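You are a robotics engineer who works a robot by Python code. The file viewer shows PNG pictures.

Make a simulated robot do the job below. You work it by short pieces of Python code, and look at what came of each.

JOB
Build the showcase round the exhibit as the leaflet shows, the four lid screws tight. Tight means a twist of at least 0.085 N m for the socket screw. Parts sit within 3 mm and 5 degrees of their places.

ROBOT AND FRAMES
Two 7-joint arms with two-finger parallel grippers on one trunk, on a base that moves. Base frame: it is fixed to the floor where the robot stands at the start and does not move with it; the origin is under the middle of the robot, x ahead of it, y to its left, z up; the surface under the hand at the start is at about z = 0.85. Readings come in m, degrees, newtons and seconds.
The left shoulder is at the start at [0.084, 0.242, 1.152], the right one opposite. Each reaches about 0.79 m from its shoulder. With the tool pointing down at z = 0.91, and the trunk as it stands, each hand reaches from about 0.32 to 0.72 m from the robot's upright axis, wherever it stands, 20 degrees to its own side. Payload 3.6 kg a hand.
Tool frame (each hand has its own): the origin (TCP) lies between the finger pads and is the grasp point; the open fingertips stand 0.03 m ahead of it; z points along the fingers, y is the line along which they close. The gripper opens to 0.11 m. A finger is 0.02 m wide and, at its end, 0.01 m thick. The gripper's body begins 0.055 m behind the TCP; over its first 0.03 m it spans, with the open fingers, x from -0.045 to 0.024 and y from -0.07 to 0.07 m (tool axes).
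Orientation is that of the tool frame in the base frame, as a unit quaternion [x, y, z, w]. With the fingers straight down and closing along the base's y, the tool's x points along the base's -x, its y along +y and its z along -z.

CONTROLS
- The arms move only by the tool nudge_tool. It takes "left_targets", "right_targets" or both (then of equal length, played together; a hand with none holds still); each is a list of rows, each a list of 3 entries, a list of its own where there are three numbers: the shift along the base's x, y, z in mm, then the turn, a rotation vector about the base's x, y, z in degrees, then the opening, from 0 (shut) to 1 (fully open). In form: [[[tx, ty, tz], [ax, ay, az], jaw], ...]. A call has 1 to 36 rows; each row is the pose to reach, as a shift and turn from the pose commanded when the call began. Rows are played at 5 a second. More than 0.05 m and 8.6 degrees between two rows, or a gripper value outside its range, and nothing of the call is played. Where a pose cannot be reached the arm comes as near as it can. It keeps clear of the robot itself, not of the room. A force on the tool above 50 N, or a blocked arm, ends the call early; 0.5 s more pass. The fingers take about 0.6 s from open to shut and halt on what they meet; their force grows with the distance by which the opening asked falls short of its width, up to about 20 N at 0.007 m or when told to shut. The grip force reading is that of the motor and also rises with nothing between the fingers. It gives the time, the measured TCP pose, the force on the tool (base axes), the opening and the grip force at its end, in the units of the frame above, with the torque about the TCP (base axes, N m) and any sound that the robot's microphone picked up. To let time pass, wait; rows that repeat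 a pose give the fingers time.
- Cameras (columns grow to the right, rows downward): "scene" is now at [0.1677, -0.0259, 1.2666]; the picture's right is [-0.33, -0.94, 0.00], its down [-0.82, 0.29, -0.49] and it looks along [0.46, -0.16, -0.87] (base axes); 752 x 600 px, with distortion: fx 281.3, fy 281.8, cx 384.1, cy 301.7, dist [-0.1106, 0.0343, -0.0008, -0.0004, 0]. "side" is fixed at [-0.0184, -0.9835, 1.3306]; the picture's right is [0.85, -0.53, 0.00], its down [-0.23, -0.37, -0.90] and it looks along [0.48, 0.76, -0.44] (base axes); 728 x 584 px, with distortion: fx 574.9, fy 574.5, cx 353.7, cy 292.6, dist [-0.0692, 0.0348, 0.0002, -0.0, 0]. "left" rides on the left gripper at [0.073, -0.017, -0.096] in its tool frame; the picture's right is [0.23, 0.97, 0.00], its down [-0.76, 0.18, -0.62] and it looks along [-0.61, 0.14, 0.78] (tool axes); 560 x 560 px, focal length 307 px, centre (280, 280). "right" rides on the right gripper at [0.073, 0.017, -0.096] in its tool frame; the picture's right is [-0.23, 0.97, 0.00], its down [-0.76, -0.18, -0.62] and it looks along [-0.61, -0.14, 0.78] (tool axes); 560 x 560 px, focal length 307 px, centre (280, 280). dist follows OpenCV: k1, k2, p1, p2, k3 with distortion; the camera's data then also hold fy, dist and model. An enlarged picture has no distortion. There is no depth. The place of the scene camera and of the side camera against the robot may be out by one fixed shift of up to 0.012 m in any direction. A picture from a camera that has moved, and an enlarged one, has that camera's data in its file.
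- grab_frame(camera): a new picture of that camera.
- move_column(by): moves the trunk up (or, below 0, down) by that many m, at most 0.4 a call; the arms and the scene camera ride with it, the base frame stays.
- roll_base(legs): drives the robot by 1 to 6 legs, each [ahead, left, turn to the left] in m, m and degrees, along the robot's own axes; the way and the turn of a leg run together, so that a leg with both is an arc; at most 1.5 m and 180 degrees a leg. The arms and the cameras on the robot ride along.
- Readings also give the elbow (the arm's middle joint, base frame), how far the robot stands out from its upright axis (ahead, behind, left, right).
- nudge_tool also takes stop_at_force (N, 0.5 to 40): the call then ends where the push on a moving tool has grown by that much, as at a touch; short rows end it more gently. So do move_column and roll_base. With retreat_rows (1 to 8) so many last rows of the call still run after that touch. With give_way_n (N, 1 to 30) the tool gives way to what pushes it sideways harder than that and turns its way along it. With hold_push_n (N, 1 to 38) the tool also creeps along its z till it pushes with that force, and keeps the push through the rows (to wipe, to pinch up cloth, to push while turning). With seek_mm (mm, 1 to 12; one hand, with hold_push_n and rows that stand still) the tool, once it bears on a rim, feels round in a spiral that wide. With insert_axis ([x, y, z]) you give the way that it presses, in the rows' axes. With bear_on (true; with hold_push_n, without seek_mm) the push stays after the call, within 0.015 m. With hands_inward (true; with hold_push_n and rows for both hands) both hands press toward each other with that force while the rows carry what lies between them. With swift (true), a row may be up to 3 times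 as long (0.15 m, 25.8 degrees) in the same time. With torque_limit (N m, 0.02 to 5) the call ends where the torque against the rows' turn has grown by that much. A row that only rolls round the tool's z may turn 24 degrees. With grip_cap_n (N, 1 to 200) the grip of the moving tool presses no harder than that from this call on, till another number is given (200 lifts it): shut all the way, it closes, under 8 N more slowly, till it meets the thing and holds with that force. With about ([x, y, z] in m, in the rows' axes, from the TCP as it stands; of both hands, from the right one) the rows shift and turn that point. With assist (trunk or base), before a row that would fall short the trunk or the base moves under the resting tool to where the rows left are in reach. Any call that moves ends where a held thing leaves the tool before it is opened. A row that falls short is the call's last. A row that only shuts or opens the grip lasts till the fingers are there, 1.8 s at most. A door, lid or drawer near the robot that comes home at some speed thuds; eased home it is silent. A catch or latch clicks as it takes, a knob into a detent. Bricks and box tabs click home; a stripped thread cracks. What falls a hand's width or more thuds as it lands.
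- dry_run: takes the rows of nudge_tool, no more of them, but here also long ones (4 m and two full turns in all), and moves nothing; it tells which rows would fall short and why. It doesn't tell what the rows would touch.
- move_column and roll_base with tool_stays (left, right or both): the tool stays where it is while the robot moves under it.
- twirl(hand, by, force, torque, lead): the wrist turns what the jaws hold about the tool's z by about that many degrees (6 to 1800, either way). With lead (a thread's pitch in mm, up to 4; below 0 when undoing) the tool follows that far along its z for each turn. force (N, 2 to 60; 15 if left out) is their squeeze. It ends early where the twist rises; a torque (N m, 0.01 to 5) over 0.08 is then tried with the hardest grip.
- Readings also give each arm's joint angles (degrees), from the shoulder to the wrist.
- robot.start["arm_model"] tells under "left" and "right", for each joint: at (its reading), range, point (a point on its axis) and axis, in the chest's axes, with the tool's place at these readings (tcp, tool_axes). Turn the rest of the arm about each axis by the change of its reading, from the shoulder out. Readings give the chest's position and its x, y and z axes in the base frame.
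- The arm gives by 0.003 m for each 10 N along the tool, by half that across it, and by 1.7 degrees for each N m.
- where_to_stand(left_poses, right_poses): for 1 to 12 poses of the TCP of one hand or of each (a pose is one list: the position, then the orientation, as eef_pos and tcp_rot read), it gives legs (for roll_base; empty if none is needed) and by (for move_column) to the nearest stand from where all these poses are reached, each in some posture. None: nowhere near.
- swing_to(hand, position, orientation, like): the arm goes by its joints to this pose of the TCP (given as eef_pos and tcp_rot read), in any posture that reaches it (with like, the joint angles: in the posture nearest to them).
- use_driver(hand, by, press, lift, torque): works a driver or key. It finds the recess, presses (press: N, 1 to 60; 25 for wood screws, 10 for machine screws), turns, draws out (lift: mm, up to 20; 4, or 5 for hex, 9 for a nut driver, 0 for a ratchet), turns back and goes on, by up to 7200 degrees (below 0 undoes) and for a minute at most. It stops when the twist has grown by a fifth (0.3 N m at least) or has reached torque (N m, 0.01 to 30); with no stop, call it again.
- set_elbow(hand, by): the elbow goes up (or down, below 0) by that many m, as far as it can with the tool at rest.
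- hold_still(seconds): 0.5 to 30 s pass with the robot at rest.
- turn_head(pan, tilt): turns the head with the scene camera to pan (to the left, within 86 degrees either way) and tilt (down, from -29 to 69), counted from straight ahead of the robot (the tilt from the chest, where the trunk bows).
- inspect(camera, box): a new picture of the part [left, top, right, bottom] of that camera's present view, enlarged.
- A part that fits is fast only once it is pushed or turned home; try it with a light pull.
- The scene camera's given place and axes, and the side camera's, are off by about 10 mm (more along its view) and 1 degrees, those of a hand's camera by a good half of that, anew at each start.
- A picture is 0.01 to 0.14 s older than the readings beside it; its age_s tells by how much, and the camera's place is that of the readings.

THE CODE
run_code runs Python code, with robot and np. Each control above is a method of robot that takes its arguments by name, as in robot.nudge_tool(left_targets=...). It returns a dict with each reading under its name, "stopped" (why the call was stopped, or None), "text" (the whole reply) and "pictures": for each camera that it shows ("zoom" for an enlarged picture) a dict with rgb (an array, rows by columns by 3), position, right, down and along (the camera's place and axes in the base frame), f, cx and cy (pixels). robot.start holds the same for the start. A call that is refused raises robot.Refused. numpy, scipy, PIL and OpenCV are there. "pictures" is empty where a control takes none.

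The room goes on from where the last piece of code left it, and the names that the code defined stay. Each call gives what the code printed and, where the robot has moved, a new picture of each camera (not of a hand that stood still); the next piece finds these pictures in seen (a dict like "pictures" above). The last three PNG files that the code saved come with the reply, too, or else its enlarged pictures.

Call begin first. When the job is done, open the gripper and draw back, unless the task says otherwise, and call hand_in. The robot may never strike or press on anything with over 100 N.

Request:
begin()

```text
The code runs in /workdir/runs/start0.
clock: 0.0
left_eef_pos: [0.4723, 0.2107, 1.1257]
left_tcp_rot: [0.0, 1.0, 0.001, -0.001]
left_wrist_force: [0.0, 0.2, -0.8]
left_torque: [-0.03, -0.01, 0.02]
left_opening: 0.11
left_grasp_force: 0.1
left_joint angles: [126.1, 44.2, -93.8, 102.2, 154.6, -124.3, 102.6]
left_elbow: [0.3018, 0.4396, 1.2575]
right_eef_pos: [0.3995, -0.1756, 1.1228]
right_tcp_rot: [0.0, 1.0, -0.001, -0.001]
right_wrist_force: [-0.6, 0.0, -0.9]
right_torque: [-0.03, 0.0, 0.04]
right_opening: 0.1102
right_grasp_force: 0.1
right_joint angles: [124.1, 44.8, -86.1, 117.7, -108.6, 124.4, -147.8]
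right_elbow: [0.3078, -0.4397, 1.2491]
trunk travel left (down, up): [-0.268, 0.495]
robot x, y, heading: [0.0027, 0.001, 0.2]
stands out: [0.527, 0.27, 0.505, 0.504]
chest position: [0.065, -0.0004, 1.1549]
chest axes: [[0.984, 0.0, -0.1779], [0.0, 1.0, 0.0], [0.1779, 0.0, 0.984]]
head pan, tilt: [-19.2, 60.8]
at 0 s; pictures: scene, right, left, side
```

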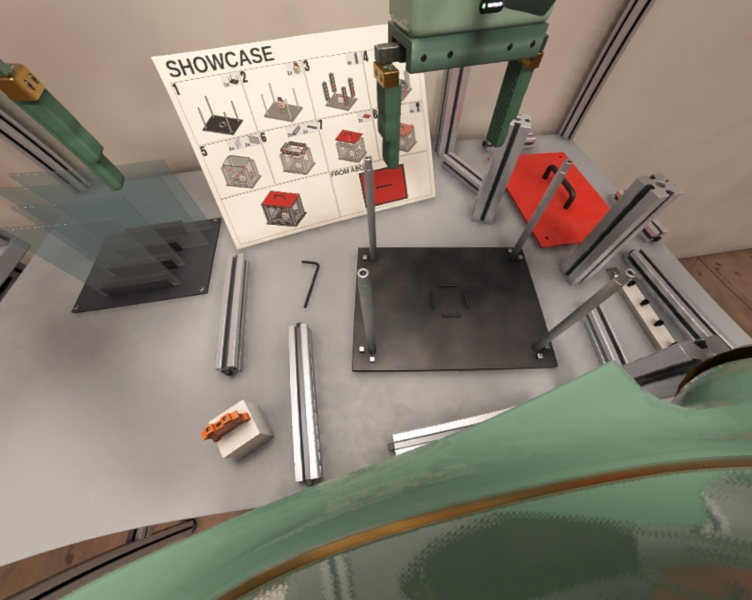

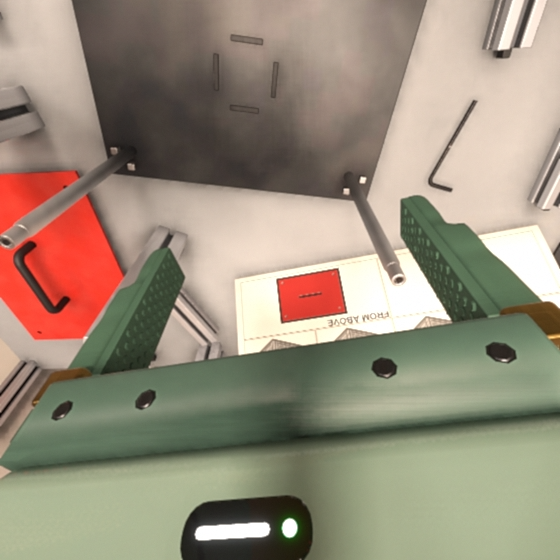

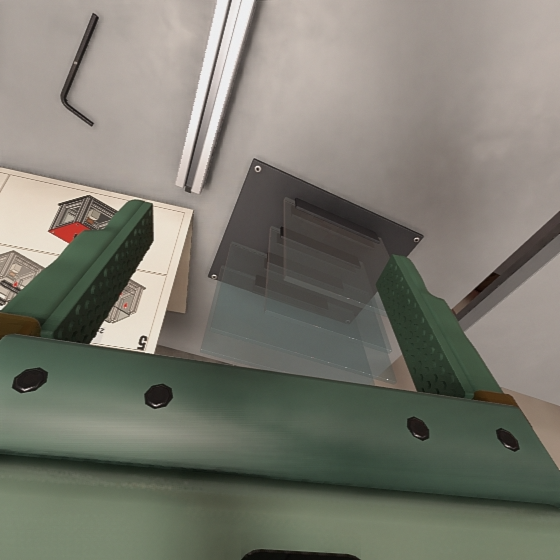

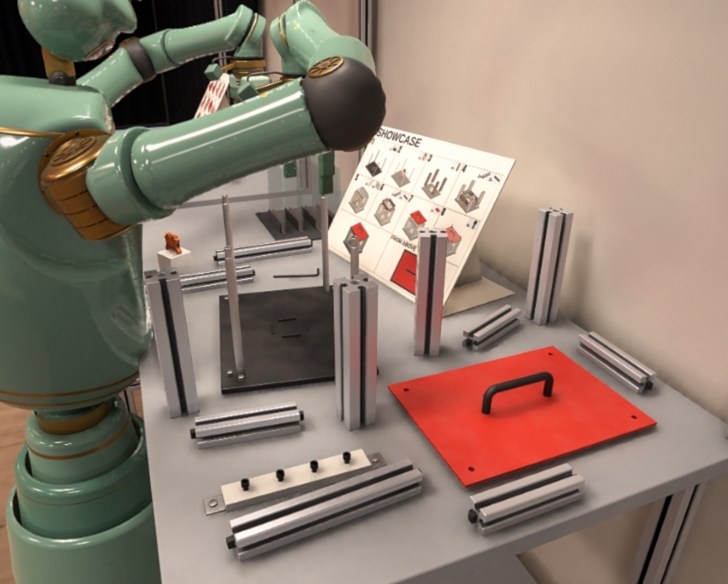

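```python
from PIL import Image
import cv2
print(robot.start.keys())
r=robot.inspect(camera="scene", box=[140,20,450,260])
print(r['text'])
z=r['pictures']['zoom']; print(z['rgb'].shape,{k:v for k,v in z.items() if k!='rgb'})
r=robot.inspect(camera="side", box=[320,115,530,315])
print(robot.start['arm_model'])
```

```text
dict_keys(['stopped', 'text', 'clock', 'left_eef_pos', 'left_tcp_rot', 'left_wrist_force', 'left_torque', 'left_opening', 'left_grasp_force', 'left_joint angles', 'left_elbow', 'right_eef_pos', 'right_tcp_rot', 'right_wrist_force', 'right_torque', 'right_opening', 'right_grasp_force', 'right_joint angles', 'right_elbow', 'trunk travel left (down, up)', 'robot x, y, heading', 'stands out', 'chest position', 'chest axes', 'head pan, tilt', 'pictures', 'arm_model'])
2.22 times; it has an f, cx and cy of its own
(599, 752, 3) {'position': array([ 0.1677, -0.0259,  1.2666]), 'right': array([-3.282e-01, -9.446e-01,  2.000e-04]), 'down': array([-0.8247,  0.2864, -0.4878]), 'along': array([ 0.4607, -0.1602, -0.873 ]), 'f': 625.4, 'cx': 591.8, 'cy': 687.0, 'age_s': 0.022}
{'left': {'at': [126.05, 44.23, -93.79, 102.16, 154.63, -124.28, 102.64], 'range': [[-66.0, 170.0], [-23.0, 147.0], [-147.0, 147.0], [2.0, 144.0], [-164.0, 164.0], [-164.0, 164.0], [-172.0, 172.0]], 'point': [[0.0193, 0.1737, 0.0002], [0.0193, 0.2417, 0.0002], [0.0735, 0.307, 0.0397], [0.2175, 0.4385, 0.1423], [0.2806, 0.376, 0.1804], [0.3719, 0.2104, 0.2312], [0.3817, 0.2103, 0.1771]], 'axis': [[0.0, -1.0, 0.0], [-0.589, 0.0, 0.8081], [-0.5791, -0.6975, -0.422], [0.5505, 0.0474, -0.8335], [-0.4659, 0.8459, -0.2596], [-0.9207, 0.1889, 0.3414], [-0.1784, 0.0002, 0.984]], 'slides': [False, False, False, False, False, False, False], 'tcp': [0.4058, 0.2103, 0.0443], 'tool_axes': [[-0.984, -0.0008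, -0.1784], [-0.0008, 1.0, -0.0003], [0.1784, -0.0002, -0.984]]}, 'right': {'at': [124.06, 44.77, -86.14, 117.66, -108.56, 124.39, -147.82], 'range': [[-66.0, 170.0], [-23.0, 147.0], [-147.0, 147.0], [2.0, 144.0], [-164.0, 164.0], [-164.0, 164.0], [-172.0, 172.0]], 'point': [[0.0193, -0.1737, 0.0002], [0.0193, -0.2417, 0.0002], [0.0743, -0.3076, 0.0374], [0.2186, -0.4408, 0.1375], [0.2604, -0.3614, 0.1735], [0.3014, -0.1746, 0.2153], [0.3111, -0.1746, 0.1612]], 'axis': [[0.0, -1.0, 0.0], [0.5606, 0.0, -0.8281], [0.5879, -0.7042, 0.398], [-0.5986, -0.0478, 0.7996], [0.209, 0.9543, 0.2136], [-0.3652, 0.7326, -0.5743], [0.1775, -0.0003, -0.9841]], 'slides': [False, False, False, False, False, False, False], 'tcp': [0.3351, -0.1746, 0.0283], 'tool_axes': [[-0.9841, -0.0002, -0.1775], [-0.0002, 1.0, -0.0003], [0.1775, -0.0003, -0.9841]]}}
at 0 s; pictures: 002_zoom.png, 003_zoom.png
```

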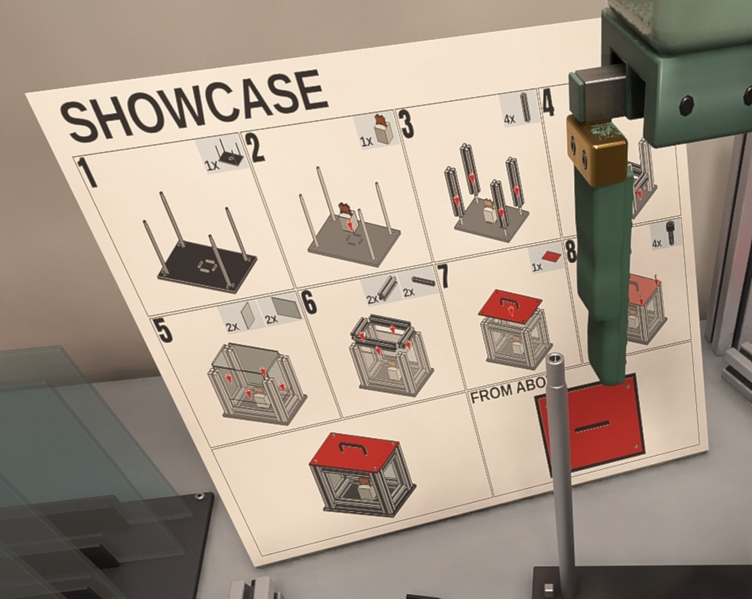

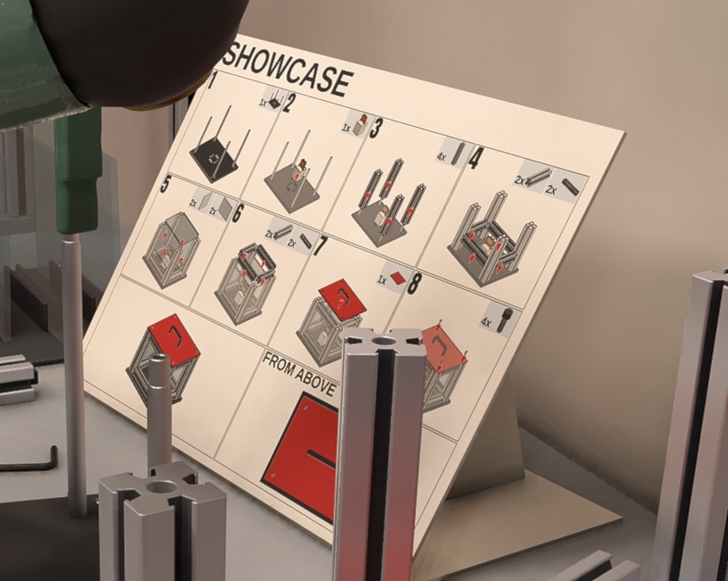

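```python
def zoom(cam,box):
    r=robot.inspect(camera=cam, box=list(box)); return r['pictures']['zoom']
def savez(lst,name,cols=2):
    ims=[z['rgb'] if isinstance(z,dict) else z for z in lst]
    h=max(i.shape[0] for i in ims); w=max(i.shape[1] for i in ims)
    rows=(len(ims)+cols-1)//cols
    out=np.zeros((h*rows,w*cols,3),np.uint8)
    for k,i in enumerate(ims):
        out[(k//cols)*h:(k//cols)*h+i.shape[0],(k%cols)*w:(k%cols)*w+i.shape[1]]=i
    Image.fromarray(out).save(name)
a=[zoom('scene',b) for b in ([190,65,310,145],[260,55,380,135],[205,125,325,205],[270,110,390,190])]
savez(a,'a.png')
a=[zoom('side',b) for b in ([440,150,520,220],[410,195,490,265],[340,175,420,245],[335,210,435,300])]
savez(a,'b.png')
```

```text
at 0 s; pictures: a.png, b.png
```

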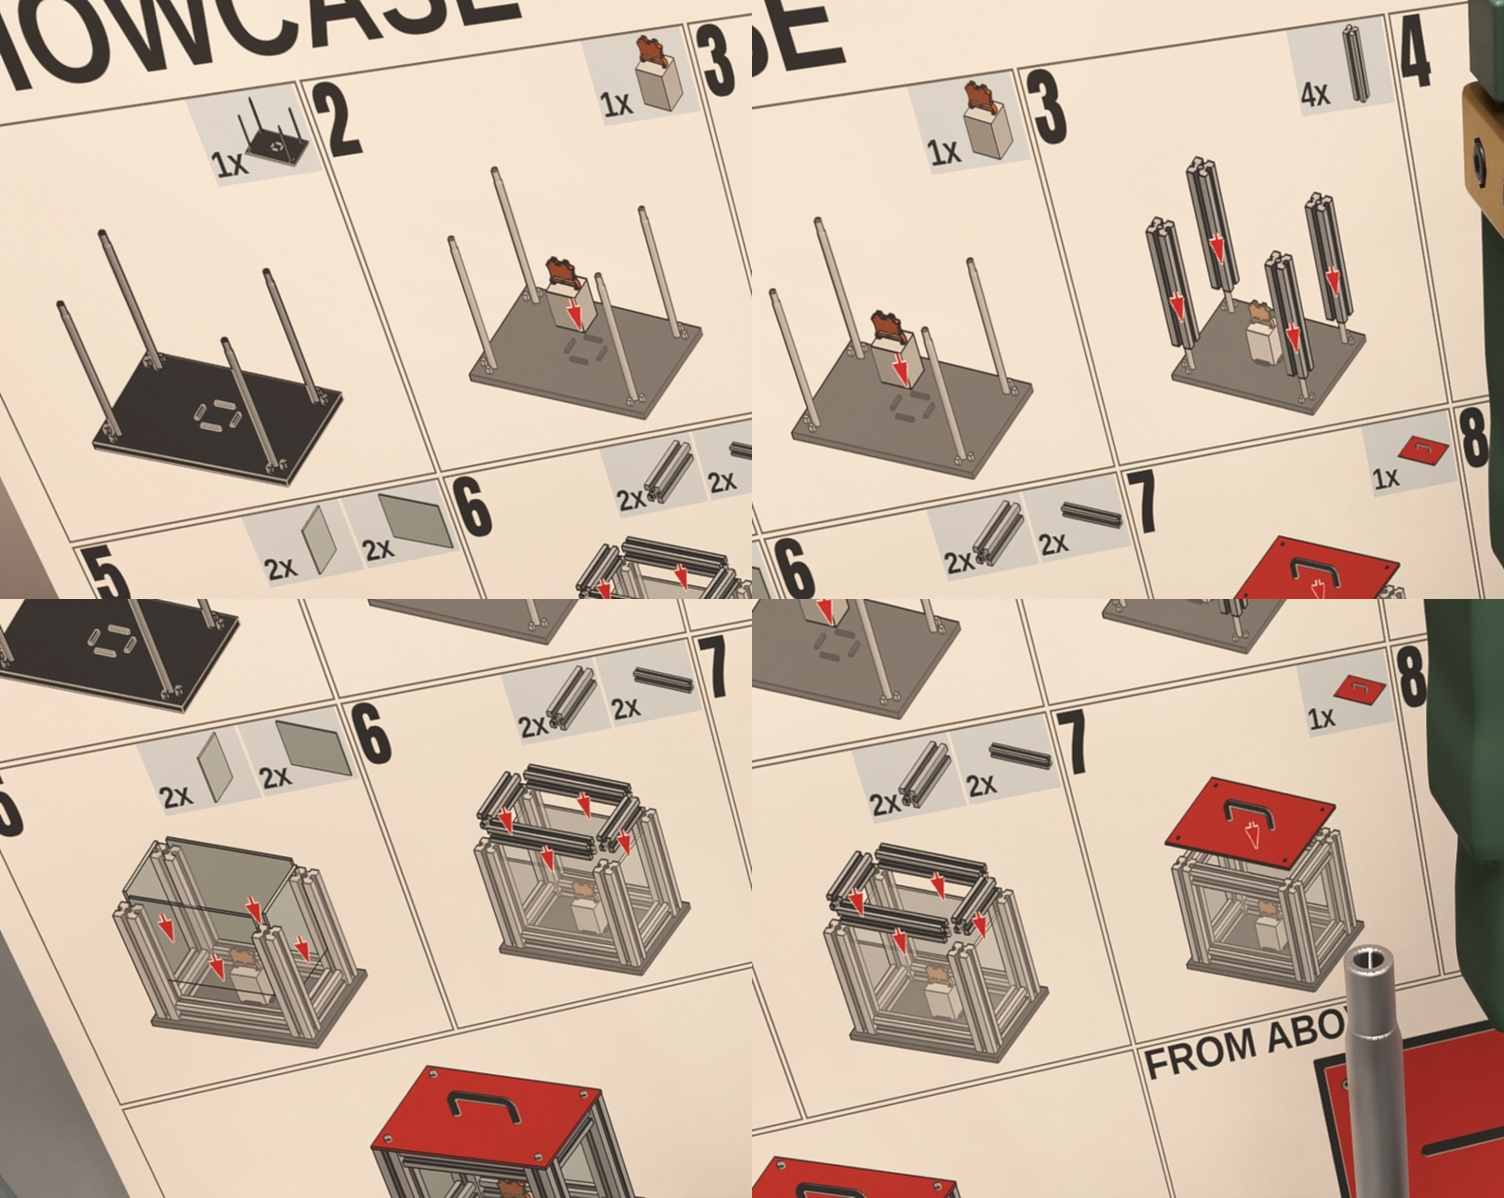

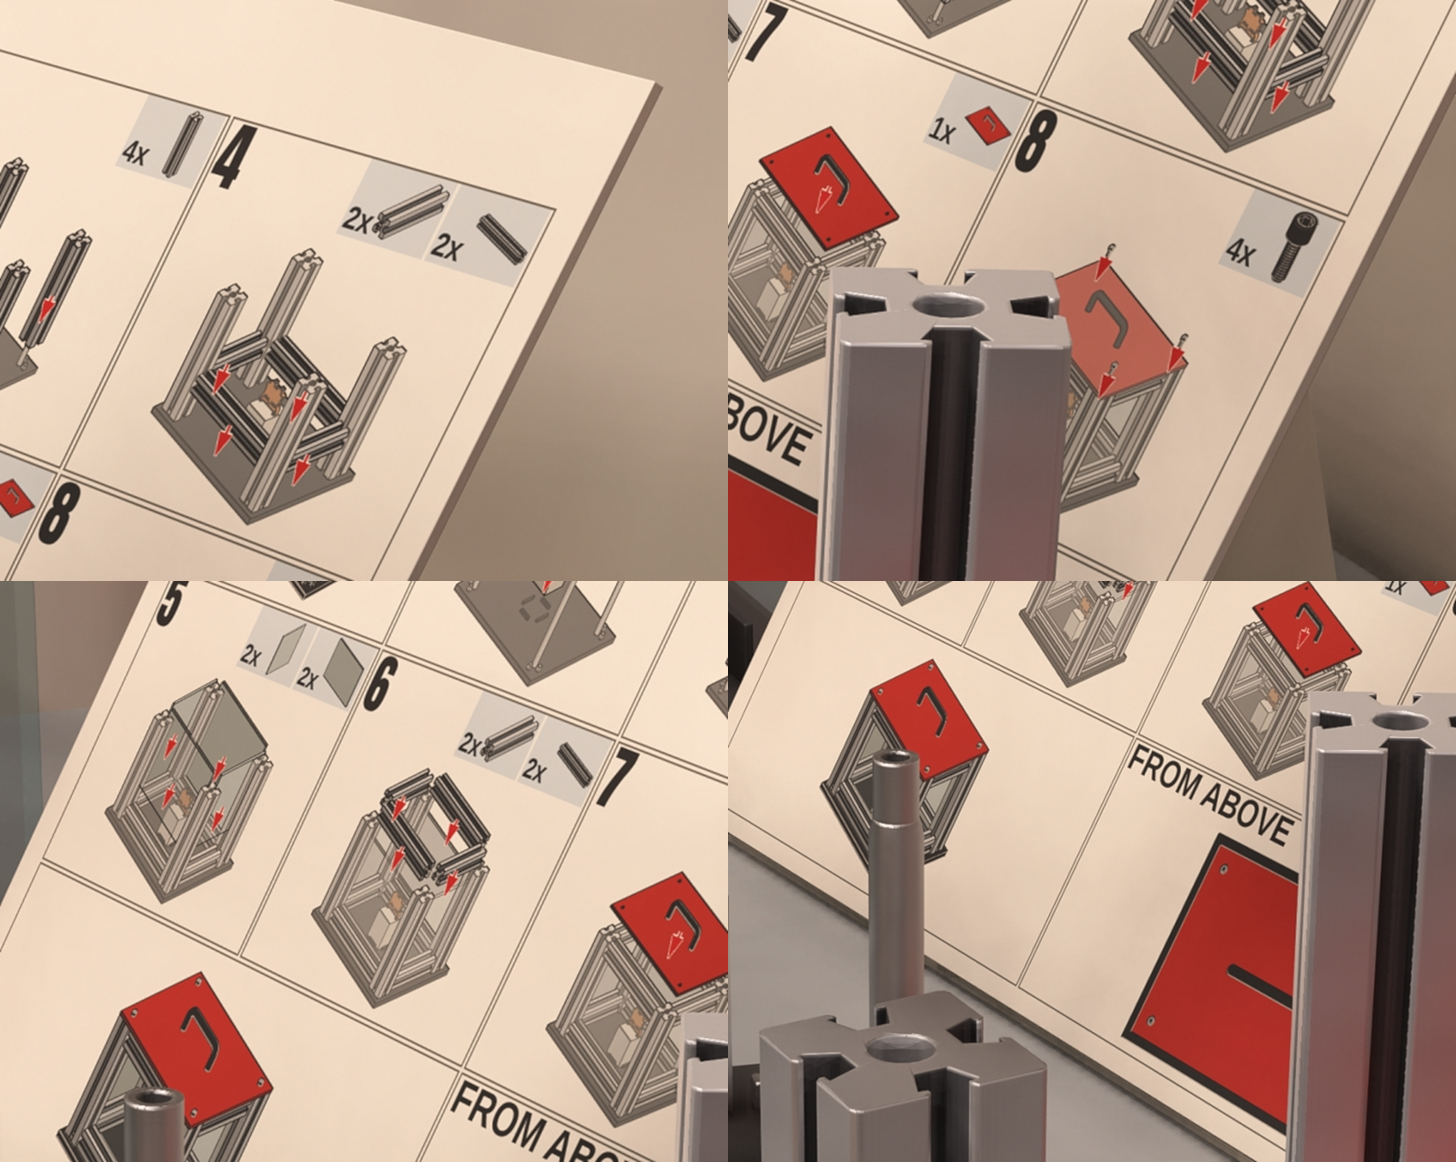

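```python
a=[zoom('side',b) for b in ([180,380,320,490],[190,430,430,580],[200,270,350,400],[450,440,600,550])]
savez(a,'a.png')
a=[zoom('scene',b) for b in ([180,380,300,475],[330,230,570,400],[0,140,240,330],[560,200,740,380])]
savez(a,'b.png')
a=[zoom('right',b) for b in ([80,120,170,210],[320,150,410,240],[200,20,300,120],[400,80,520,200])]
savez(a,'c.png')
```

```text
at 0 s; pictures: a.png, b.png, c.png
```

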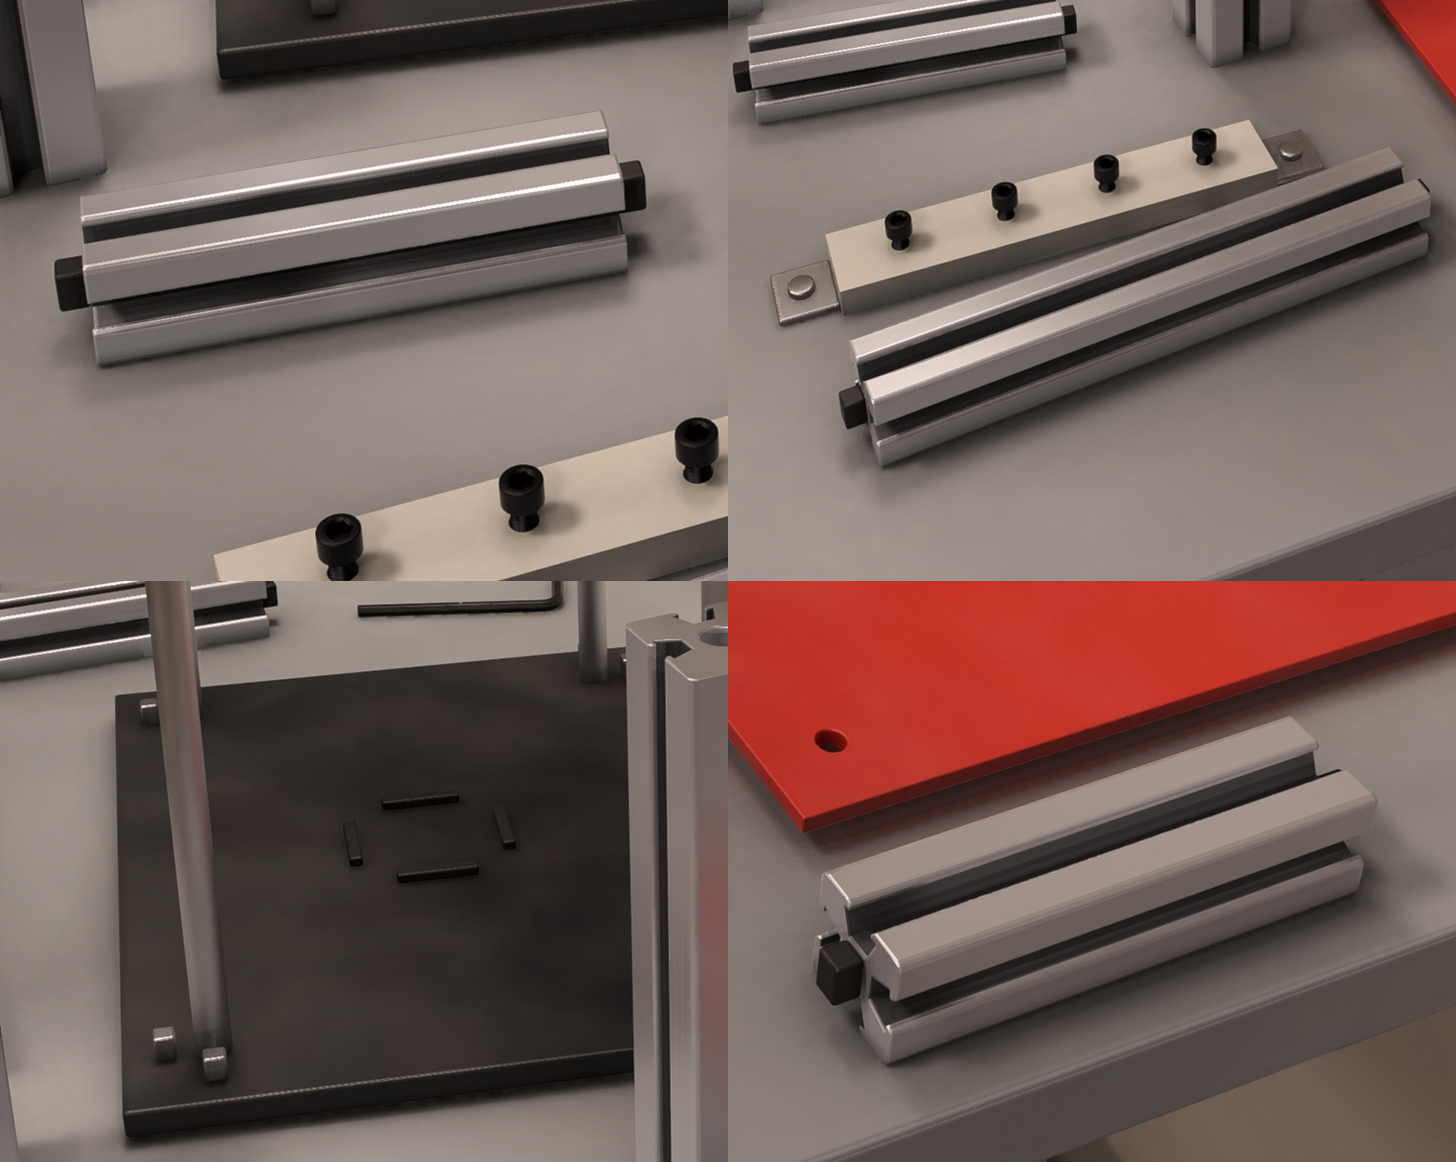

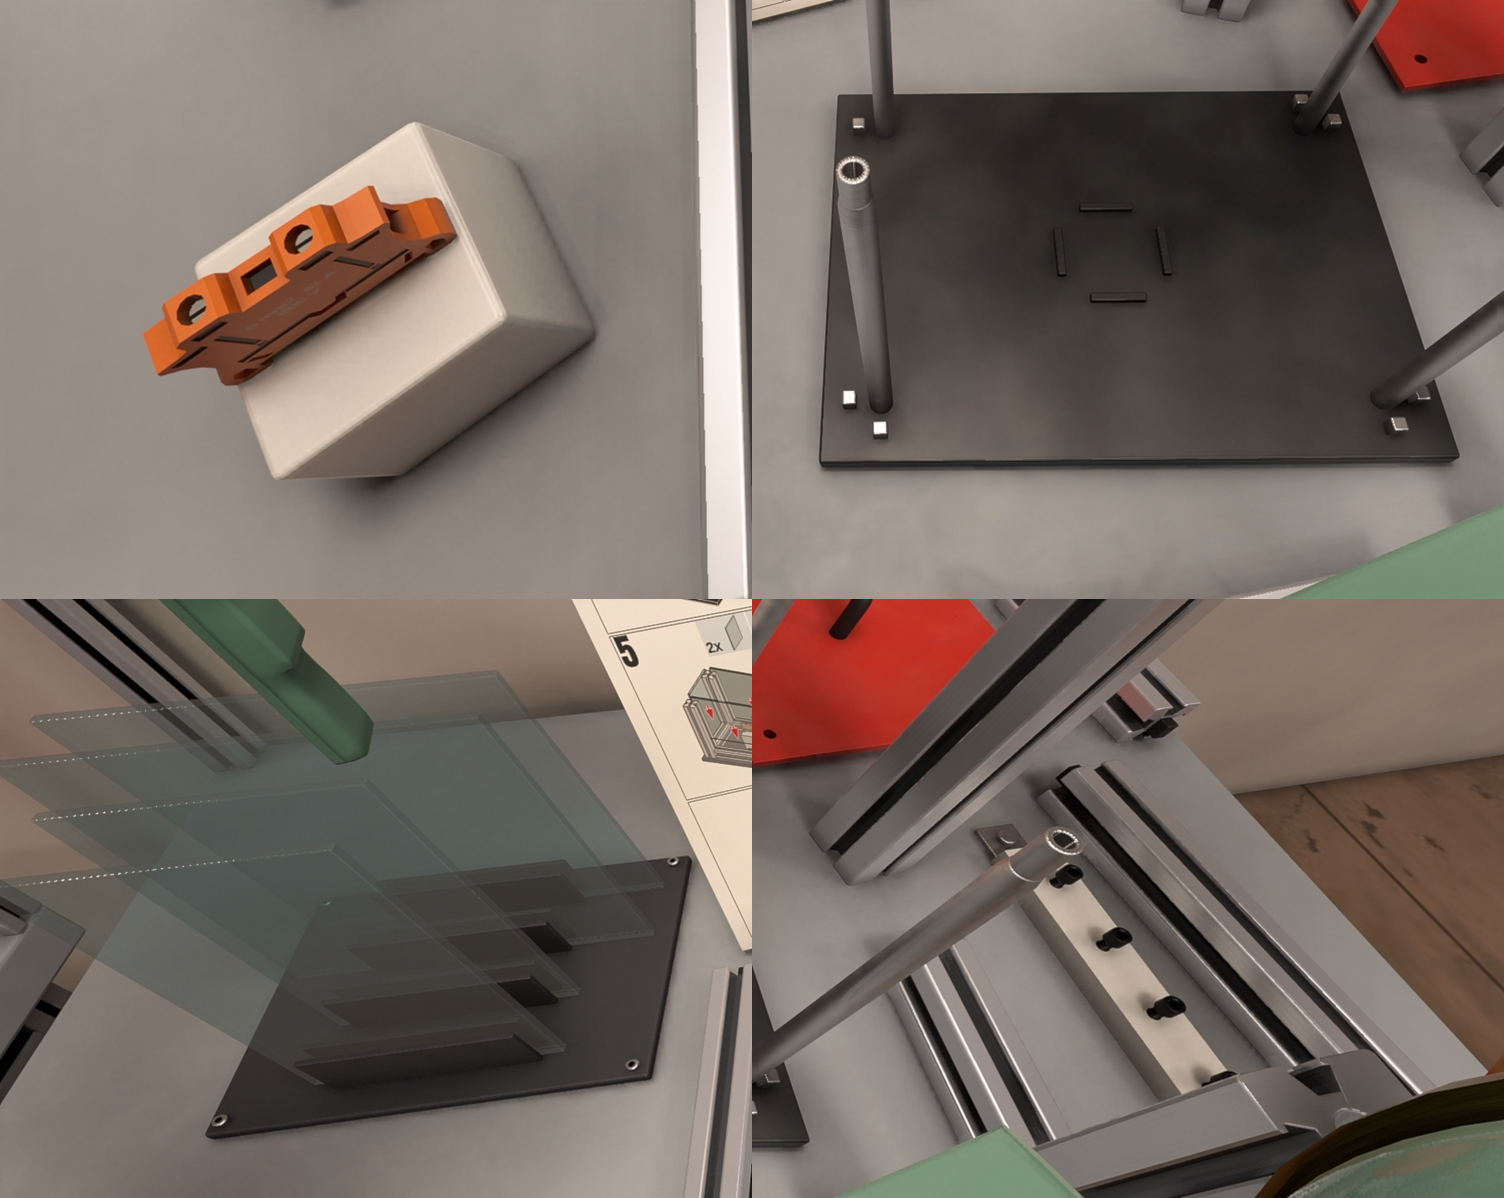

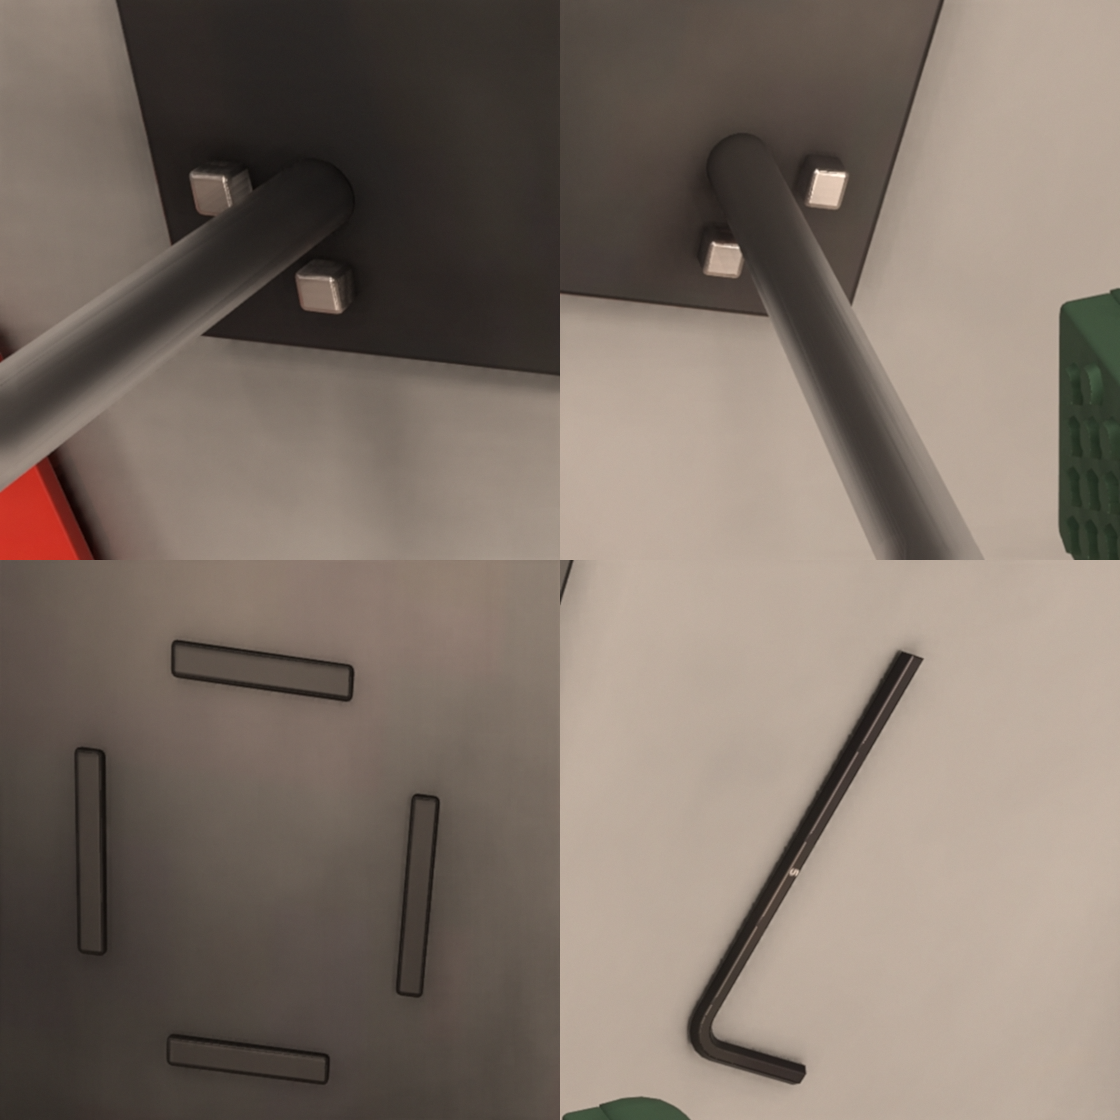

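```python
import pickle
from scipy.spatial.transform import Rotation as R
from scipy.optimize import least_squares
np.set_printoptions(precision=4,suppress=True,linewidth=160)
r=robot.grab_frame(camera='scene'); print(r.keys()); print(r['text']); print({k:v for k,v in r['pictures']['scene'].items() if k!='rgb'})
r=robot.grab_frame(camera='right'); print({k:v for k,v in r['pictures']['right'].items() if k!='rgb'})
def camK(p):
    return np.array([[p['f'],0,p['cx']],[0,p.get('fy',p['f']),p['cy']],[0,0,1.]]), np.array(p.get('dist',[0,0,0,0,0]),float)
def camR(p): return np.stack([p['right'],p['down'],p['along']],1).astype(float)
def ray(p,uv):
    K,d=camK(p)
    x=cv2.undistortPointsIter(np.array([[uv]],float),K,d,None,None,(3,50,1e-9))[0,0]
    v=camR(p)@np.array([x[0],x[1],1.]); return np.array(p['position'],float),v/np.linalg.norm(v)
def onz(p,uv,z):
    o,v=ray(p,uv); return o+v*(z-o[2])/v[2]
def proj(p,X):
    X=np.atleast_2d(np.array(X,float)); K,d=camK(p)
    Y=(X-p['position'])@camR(p)
    return cv2.projectPoints(Y,np.zeros(3),np.zeros(3),K,d)[0][:,0]
def tri(obs):
    A=np.zeros((3,3));b=np.zeros(3);rs=[]
    for p,uv in obs:
        o,v=ray(p,uv);M=np.eye(3)-np.outer(v,v);A+=M;b+=M@o;rs.append((o,M))
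    X=np.linalg.solve(A,b); return X,[round(1000*np.linalg.norm(M@(X-o)),1) for o,M in rs]
P0=robot.start['pictures']; sc=P0['scene']; sd=P0['side']; rc=P0['right']; lc=P0['left']
for n,a,b in [('rod NL top',(363,273),(226,197)),('rod NR top',(630,273),(229,248)),('rod FL top',(368,159),(324,196)),('rod FR top',(567,162),(355,239)),('plate NR',(556,365),(222,386))]:
    print(n,tri([(sc,a),(sd,b)]))
print(tri([(sc,(368,159)),(rc,(398,279))]),tri([(sc,(567,162)),(rc,(7,241))]))
for n,uv in dict(NL=(372,354),NR=(537,354),FL=(373,259),FR=(513,258),c=(450,301)).items(): print(n,onz(sc,uv,0.86))
for n,uv in dict(post1=(180,408),post2=(356,420),post3=(428,349),post4=(542,318),s1a=(195,440),s1b=(302,424),l1a=(235,555),l1b=(420,483),s2a=(478,527),s2b=(580,490),s3a=(470,347),s3b=(515,320),s4a=(585,348),s4b=(647,390),lidA=(390,386),lidB=(553,348),lidC=(656,424),lidD=(466,486),scr1=(245,492),scr4=(347,464),tabN=(162,584),tabF=(728,470)).items(): print(n,onz(sd,uv,0.85))
for n,uv in dict(ex=(245,440),l2a=(233,372),l2b=(240,260),l3a=(310,480),l3b=(302,328),l4a=(395,445),key=(310,290),rack1=(72,312),rack2=(208,293),rack3=(221,218),leaf1=(237,248),leaf2=(436,196)).items(): print(n,onz(sc,uv,0.85))
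```

```text
dict_keys(['stopped', 'text', 'taken', 'pictures'])
taken
{'position': array([ 0.1677, -0.0259,  1.2666]), 'right': array([-0.3282, -0.9446,  0.0002]), 'down': array([-0.8247,  0.2864, -0.4878]), 'along': array([ 0.4607, -0.1602, -0.873 ]), 'f': 281.3, 'cx': 384.1, 'cy': 301.7, 'fy': 281.8, 'dist': array([-0.1106,  0.0343, -0.0008, -0.0004,  0.    ]), 'model': 'radial', 'age_s': 0.022}
{'position': array([ 0.3279, -0.1577,  1.2181]), 'right': array([0.2254, 0.9743, 0.0002]), 'down': array([ 0.762 , -0.1764,  0.6231]), 'along': array([ 0.6072, -0.1403, -0.7821]), 'f': 307.2, 'cx': 280.0, 'cy': 280.0, 'age_s': 0.028}
rod NL top (array([ 0.3076, -0.0554,  1.054 ]), [np.float64(6.0), np.float64(6.0)])
rod NR top (array([ 0.2225, -0.2975,  1.0573]), [np.float64(6.7), np.float64(6.7)])
rod FL top (array([ 0.4697, -0.1114,  1.0489]), [np.float64(9.8), np.float64(9.8)])
rod FR top (array([ 0.3858, -0.348 ,  1.0561]), [np.float64(7.4), np.float64(7.4)])
plate NR (array([ 0.1856, -0.3129,  0.8577]), [np.float64(5.5), np.float64(5.5)])
(array([ 0.4672, -0.1102,  1.0615]), [np.float64(1.0), np.float64(1.0)]) (array([ 0.3807, -0.3307,  1.0701]), [np.float64(2.9), np.float64(2.9)])
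NL [ 0.3032 -0.0537  0.86  ]
NR [ 0.2168 -0.294   0.86  ]
FL [ 0.4725 -0.1106  0.86  ]
FR [ 0.3913 -0.3581  0.86  ]
c [ 0.3474 -0.2048  0.86  ]
post1 [ 0.1154 -0.3218  0.85  ]
post2 [ 0.3062 -0.4697  0.85  ]
post3 [ 0.4993 -0.3791  0.85  ]
post4 [ 0.7366 -0.4047  0.85  ]
s1a [ 0.1118 -0.3969  0.85  ]
s1b [ 0.2418 -0.4395  0.85  ]
l1a [ 0.09  -0.587  0.85 ]
l1b [ 0.3072 -0.6056  0.85  ]
s2a [ 0.3194 -0.689   0.85  ]
s2b [ 0.4534 -0.7126  0.85  ]
s3a [ 0.5606 -0.4104  0.85  ]
s3b [ 0.6902 -0.3843  0.85  ]
s4a [ 0.7165 -0.5129  0.85  ]
s4b [ 0.6959 -0.6378  0.85  ]
lidA [ 0.389  -0.4302  0.85  ]
lidB [ 0.6722 -0.4848  0.85  ]
lidC [ 0.6357 -0.6905  0.85  ]
lidD [ 0.3486 -0.6375  0.85  ]
scr1 [ 0.1316 -0.5128  0.85  ]
scr4 [ 0.2527 -0.5345  0.85  ]
tabN [ 0.0182 -0.5822  0.85  ]
tabF [ 0.6293 -0.789   0.85  ]
ex [0.2436 0.1516 0.85  ]
l2a [0.3468 0.1578 0.85  ]
l2b [0.5638 0.1278 0.85  ]
l3a [0.1686 0.0756 0.85  ]
l3b [0.3851 0.04   0.85  ]
l4a [ 0.1735 -0.0436  0.85  ]
key [0.4522 0.0125 0.85  ]
rack1 [0.5526 0.4403 0.85  ]
rack2 [0.5082 0.1911 0.85  ]
rack3 [0.6957 0.1605 0.85  ]
leaf1 [0.5966 0.1315 0.85  ]
leaf2 [ 0.6009 -0.2973  0.85  ]
at 0 s; pictures: none, as the robot has not moved
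```

```python
for uv in [(0,568),(120,536),(240,505),(50,225),(570,140),(742,340)]: print(onz(sc,uv,0.85))
for uv in [(162,584),(152,450),(140,330),(728,455),(500,545),(560,310),(728,445)]: print(onz(sd,uv,0.85))
S={}
def upd(r):
    for k,v in r.items():
        if k not in('pictures','text'): S[k]=v
    return r
upd(robot.start)
r=upd(robot.move_column(by=0.15)); print(r['text'])
r=upd(robot.turn_head(pan=-19,tilt=69)); print(r['text'], r['pictures'].keys())
```

```text
[0.2038 0.421  0.85  ]
[0.1821 0.3128 0.85  ]
[0.1675 0.1685 0.85  ]
[0.8148 0.5359 0.85  ]
[ 0.7035 -0.7607  0.85  ]
[ 0.1146 -0.657   0.85  ]
[ 0.0182 -0.5822  0.85  ]
[ 0.06   -0.3875  0.85  ]
[ 0.1214 -0.0714  0.85  ]
[ 0.656  -0.7752  0.85  ]
[ 0.3223 -0.7183  0.85  ]
[ 0.7887 -0.4012  0.85  ]
[ 0.6748 -0.7655  0.85  ]
clock: 2.4
left_eef_pos: [0.472, 0.2098, 1.2759]
left_tcp_rot: [-0.001, 1.0, -0.001, 0.001]
left_wrist_force: [-0.6, 0.9, 0.2]
left_torque: [-0.01, -0.01, 0.01]
left_opening: 0.11
left_grasp_force: 0.1
left_joint angles: [125.8, 38.6, -106.9, 92.0, 152.3, -113.9, 88.0]
left_elbow: [0.2703, 0.4173, 1.4359]
right_eef_pos: [0.4012, -0.1758, 1.2729]
right_tcp_rot: [0.0, 1.0, 0.0, -0.002]
right_wrist_force: [-0.5, 0.7, -0.7]
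right_torque: [-0.02, 0.0, 0.01]
right_opening: 0.1102
right_grasp_force: 0.1
right_joint angles: [122.2, 41.7, -96.1, 108.7, -105.0, 117.7, -152.5]
right_elbow: [0.2663, -0.429, 1.4225]
trunk travel left (down, up): [-0.418, 0.345]
robot x, y, heading: [0.0028, 0.001, 0.2]
stands out: [0.526, 0.27, 0.488, 0.492]
chest position: [0.0241, -0.0007, 1.3062]
chest axes: [[0.998, 0.0, -0.063], [0.0, 1.0, 0.0], [0.063, 0.0, 0.998]]
head pan, tilt: [-19.2, 60.8]
clock: 3.5
left_eef_pos: [0.4718, 0.2111, 1.2765]
left_tcp_rot: [0.0, 1.0, 0.0, 0.001]
left_wrist_force: [-0.7, 0.2, -0.5]
left_torque: [0.0, 0.0, -0.01]
left_opening: 0.11
left_grasp_force: 0.0
left_joint angles: [125.9, 38.6, -107.0, 91.9, 152.5, -114.0, 88.0]
left_elbow: [0.2703, 0.4173, 1.4359]
right_eef_pos: [0.4009, -0.1747, 1.2724]
right_tcp_rot: [-0.001, 1.0, 0.0, -0.001]
right_wrist_force: [0.0, -0.1, 0.0]
right_torque: [-0.05, -0.02, 0.01]
right_opening: 0.1102
right_grasp_force: 0.0
right_joint angles: [122.3, 41.7, -96.1, 108.8, -105.0, 117.7, -152.5]
right_elbow: [0.2663, -0.429, 1.4225]
trunk travel left (down, up): [-0.418, 0.345]
robot x, y, heading: [0.0027, 0.001, 0.2]
stands out: [0.525, 0.27, 0.488, 0.492]
chest position: [0.023, -0.0001, 1.3059]
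chest axes: [[0.9981, 0.0, -0.0624], [0.0, 1.0, 0.0], [0.0624, 0.0, 0.9981]]
head pan, tilt: [-18.9, 68.8] dict_keys([])
at 3 s; pictures: scene, right, left, side
```

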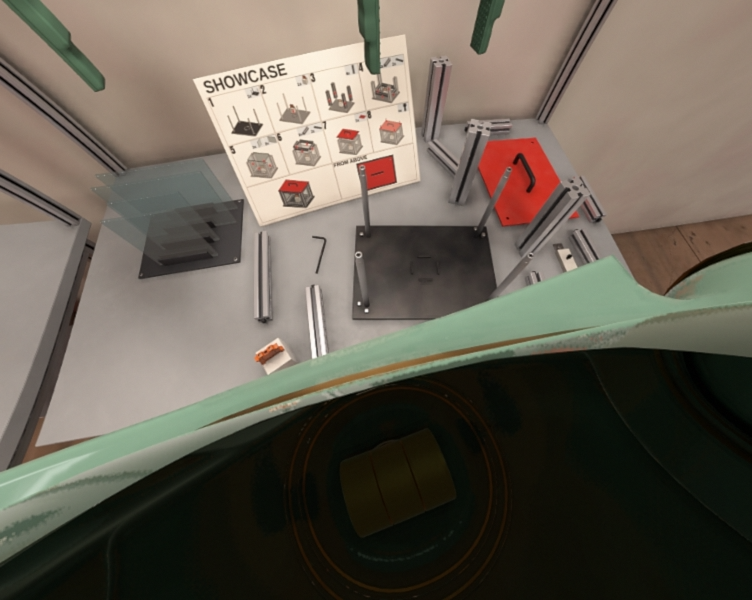

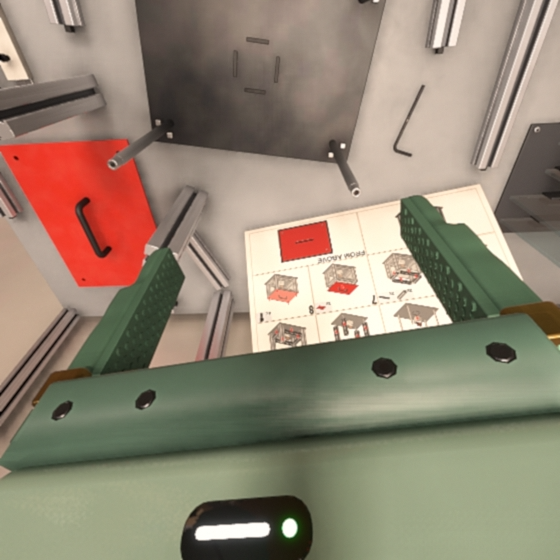

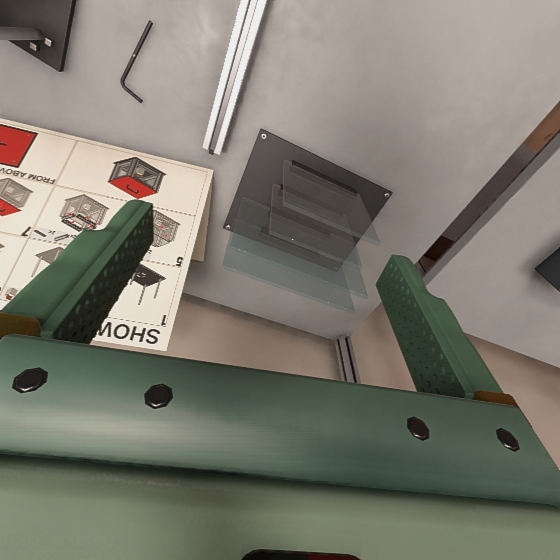

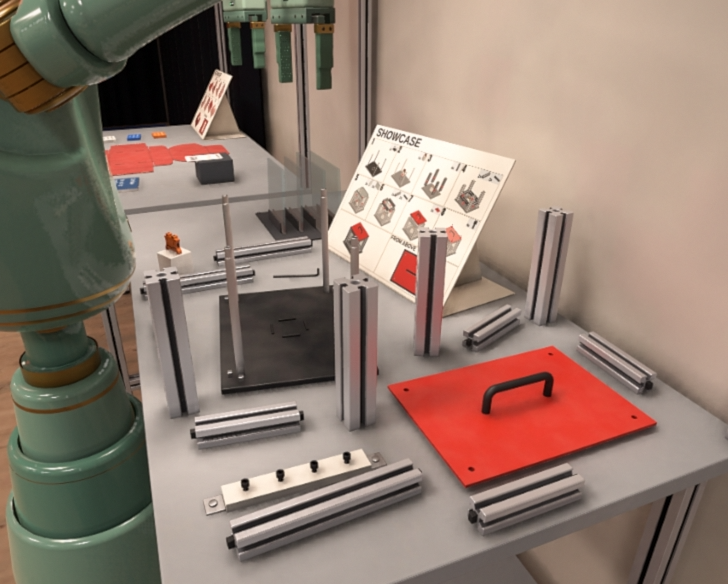

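```python
AM=robot.start['arm_model']
Q0=R.from_quat([0,1,0,0])
def Rd(yaw,tx=0,ty=0):
    # fingers down, yaw about base z, then lean about the tool's x / y
    return R.from_euler('z',yaw,degrees=True)*Q0*R.from_rotvec([tx,ty,0],degrees=True)
def mpose(h): return np.array(S[h+'_eef_pos'],float),R.from_quat(S[h+'_tcp_rot'])
CMD={h:list(mpose(h)) for h in('left','right')}
JAW={'left':1.0,'right':1.0}
def sync(h): CMD[h]=list(mpose(h))
def fk(h,q=None):
    m=AM[h]; q=np.array(S[h+'_joint angles'] if q is None else q,float)
    Rm=np.eye(3); t=np.zeros(3); pts=[]
    for i in range(7):
        p=np.array(m['point'][i]);a=np.array(m['axis'][i]);a=a/np.linalg.norm(a)
        pts.append(Rm@p+t)
        Ri=R.from_rotvec(a*np.radians(q[i]-m['at'][i])).as_matrix()
        t=Rm@(p-Ri@p)+t; Rm=Rm@Ri
    pts.append(Rm@np.array(m['tcp'])+t)
    C=np.array(S['chest axes']).T; c=np.array(S['chest position'])
    return np.array(pts)@C.T+c, C@Rm@np.array(m['tool_axes']).T
def mkrows(h,way,step=0.035,astep=7.5):
    p0,r0=CMD[h]; rows=[]; pp,rp,jp=p0,r0,JAW[h]
    for w in way:
        p=pp if w[0] is None else np.array(w[0],float); r=rp if len(w)<2 or w[1] is None else w[1]; j=jp if len(w)<3 or w[2] is None else w[2]
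        dv=(r*rp.inv()).as_rotvec()
        n=max(1,int(np.ceil(max(np.linalg.norm(p-pp)/step,np.degrees(np.linalg.norm(dv))/astep)-1e-9)))
        for i in range(1,n+1):
            s=i/n; rows.append((pp+(p-pp)*s,R.from_rotvec(dv*s)*rp,j))
        pp,rp,jp=p,r,j
    return rows
def rel(h,rows):
    p0,r0=CMD[h]
    return [[[float(x) for x in (p-p0)*1000],[float(x) for x in (r*r0.inv()).as_rotvec(degrees=True)],float(j)] for p,r,j in rows]
def brief(h,tag=''):
    p,r=mpose(h); e=(r*CMD[h][1].inv()).as_rotvec(degrees=True)
    print(f"{tag}{h} t={S['clock']} p={p} err={np.round((p-CMD[h][0])*1000,1)} rerr={np.round(e,1)} F={S[h+'_wrist_force']} T={S[h+'_torque']} op={S[h+'_opening']} g={S[h+'_grasp_force']} q={np.round(S[h+'_joint angles']).astype(int).tolist()} elb={np.round(S[h+'_elbow'],2)}")
KNOWN=set(robot.start.keys())
def extra(r):
    for l in r['text'].split('\n'):
        if l.split(':')[0] not in KNOWN: print('   >>',l)
def play(h,rows,quiet=False,**kw):
    r=None
    while rows:
        # keep each call within 36 rows and under 170 degrees
        k=0
        while k<min(36,len(rows)) and (rows[k][1]*CMD[h][1].inv()).magnitude()<np.radians(170): k+=1
        part,rows=rows[:k],rows[k:]
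        r=upd(robot.nudge_tool(**{h+'_targets':rel(h,part)},**kw))
        JAW[h]=part[-1][2]
        if r['stopped']:
            sync(h); extra(r); brief(h,'STOP '); return r
        CMD[h]=[part[-1][0].copy(),part[-1][1]]
        extra(r)
        if np.linalg.norm(mpose(h)[0]-CMD[h][0])>0.006 and not any(k in kw for k in('hold_push_n','give_way_n')):
            brief(h,'OFF '); return r
    if not quiet: brief(h)
    return r
def go(h,*way,step=0.035,astep=7.5,quiet=False,**kw): return play(h,mkrows(h,way,step,astep),quiet=quiet,**kw)
def dry(h,*way):
    rows=mkrows(h,way,0.1,20)
    r=robot.dry_run(**{h+'_targets':rel(h,rows)}); print(r['text']); return r
def shot(h,tiles=False):
    p=robot.grab_frame(camera=h)['pictures'][h]; p=dict(p); p['cam']=h
    if h in('left','right'): p['tp'],p['tr']=mpose(h); p['cp'],p['cr']=CMD[h][0].copy(),CMD[h][1]
    if tiles: p['tiles']=[zoom(h,b) for b in([0,0,280,280],[280,0,560,280],[140,140,420,420])]
    return p
print(fk('right')[0][-1],mpose('right')[0]); print(fk('right')[0])
dry('right',([0.42,-0.2,1.22],Rd(-19)),([0.45,-0.1,1.22],Rd(-90)),([0.55,-0.2,1.25],Rd(-170)))
dry('right',([0.45,-0.3,1.22],Rd(70)))
```

```text
[ 0.3998 -0.175   1.2735] [ 0.4009 -0.1747  1.2724]
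[[ 0.0423 -0.1738  1.3049]
 [ 0.0423 -0.2418  1.3049]
 [ 0.1035 -0.304   1.3385]
 [ 0.2649 -0.4277  1.4236]
 [ 0.3245 -0.3545  1.4445]
 [ 0.4002 -0.175   1.4636]
 [ 0.4001 -0.175   1.4086]
 [ 0.3998 -0.175   1.2735]]
every row is in reach
right hand would fall short: row 2, 3, 4 (row 2: joint 7 at its end (1 is at the shoulder); short by 0.034 m and 18.0 degrees; another posture of the arm reaches the last pose; with assist the robot looks for a place from which the rows are in reach)
at 3 s; pictures: scene, side
```

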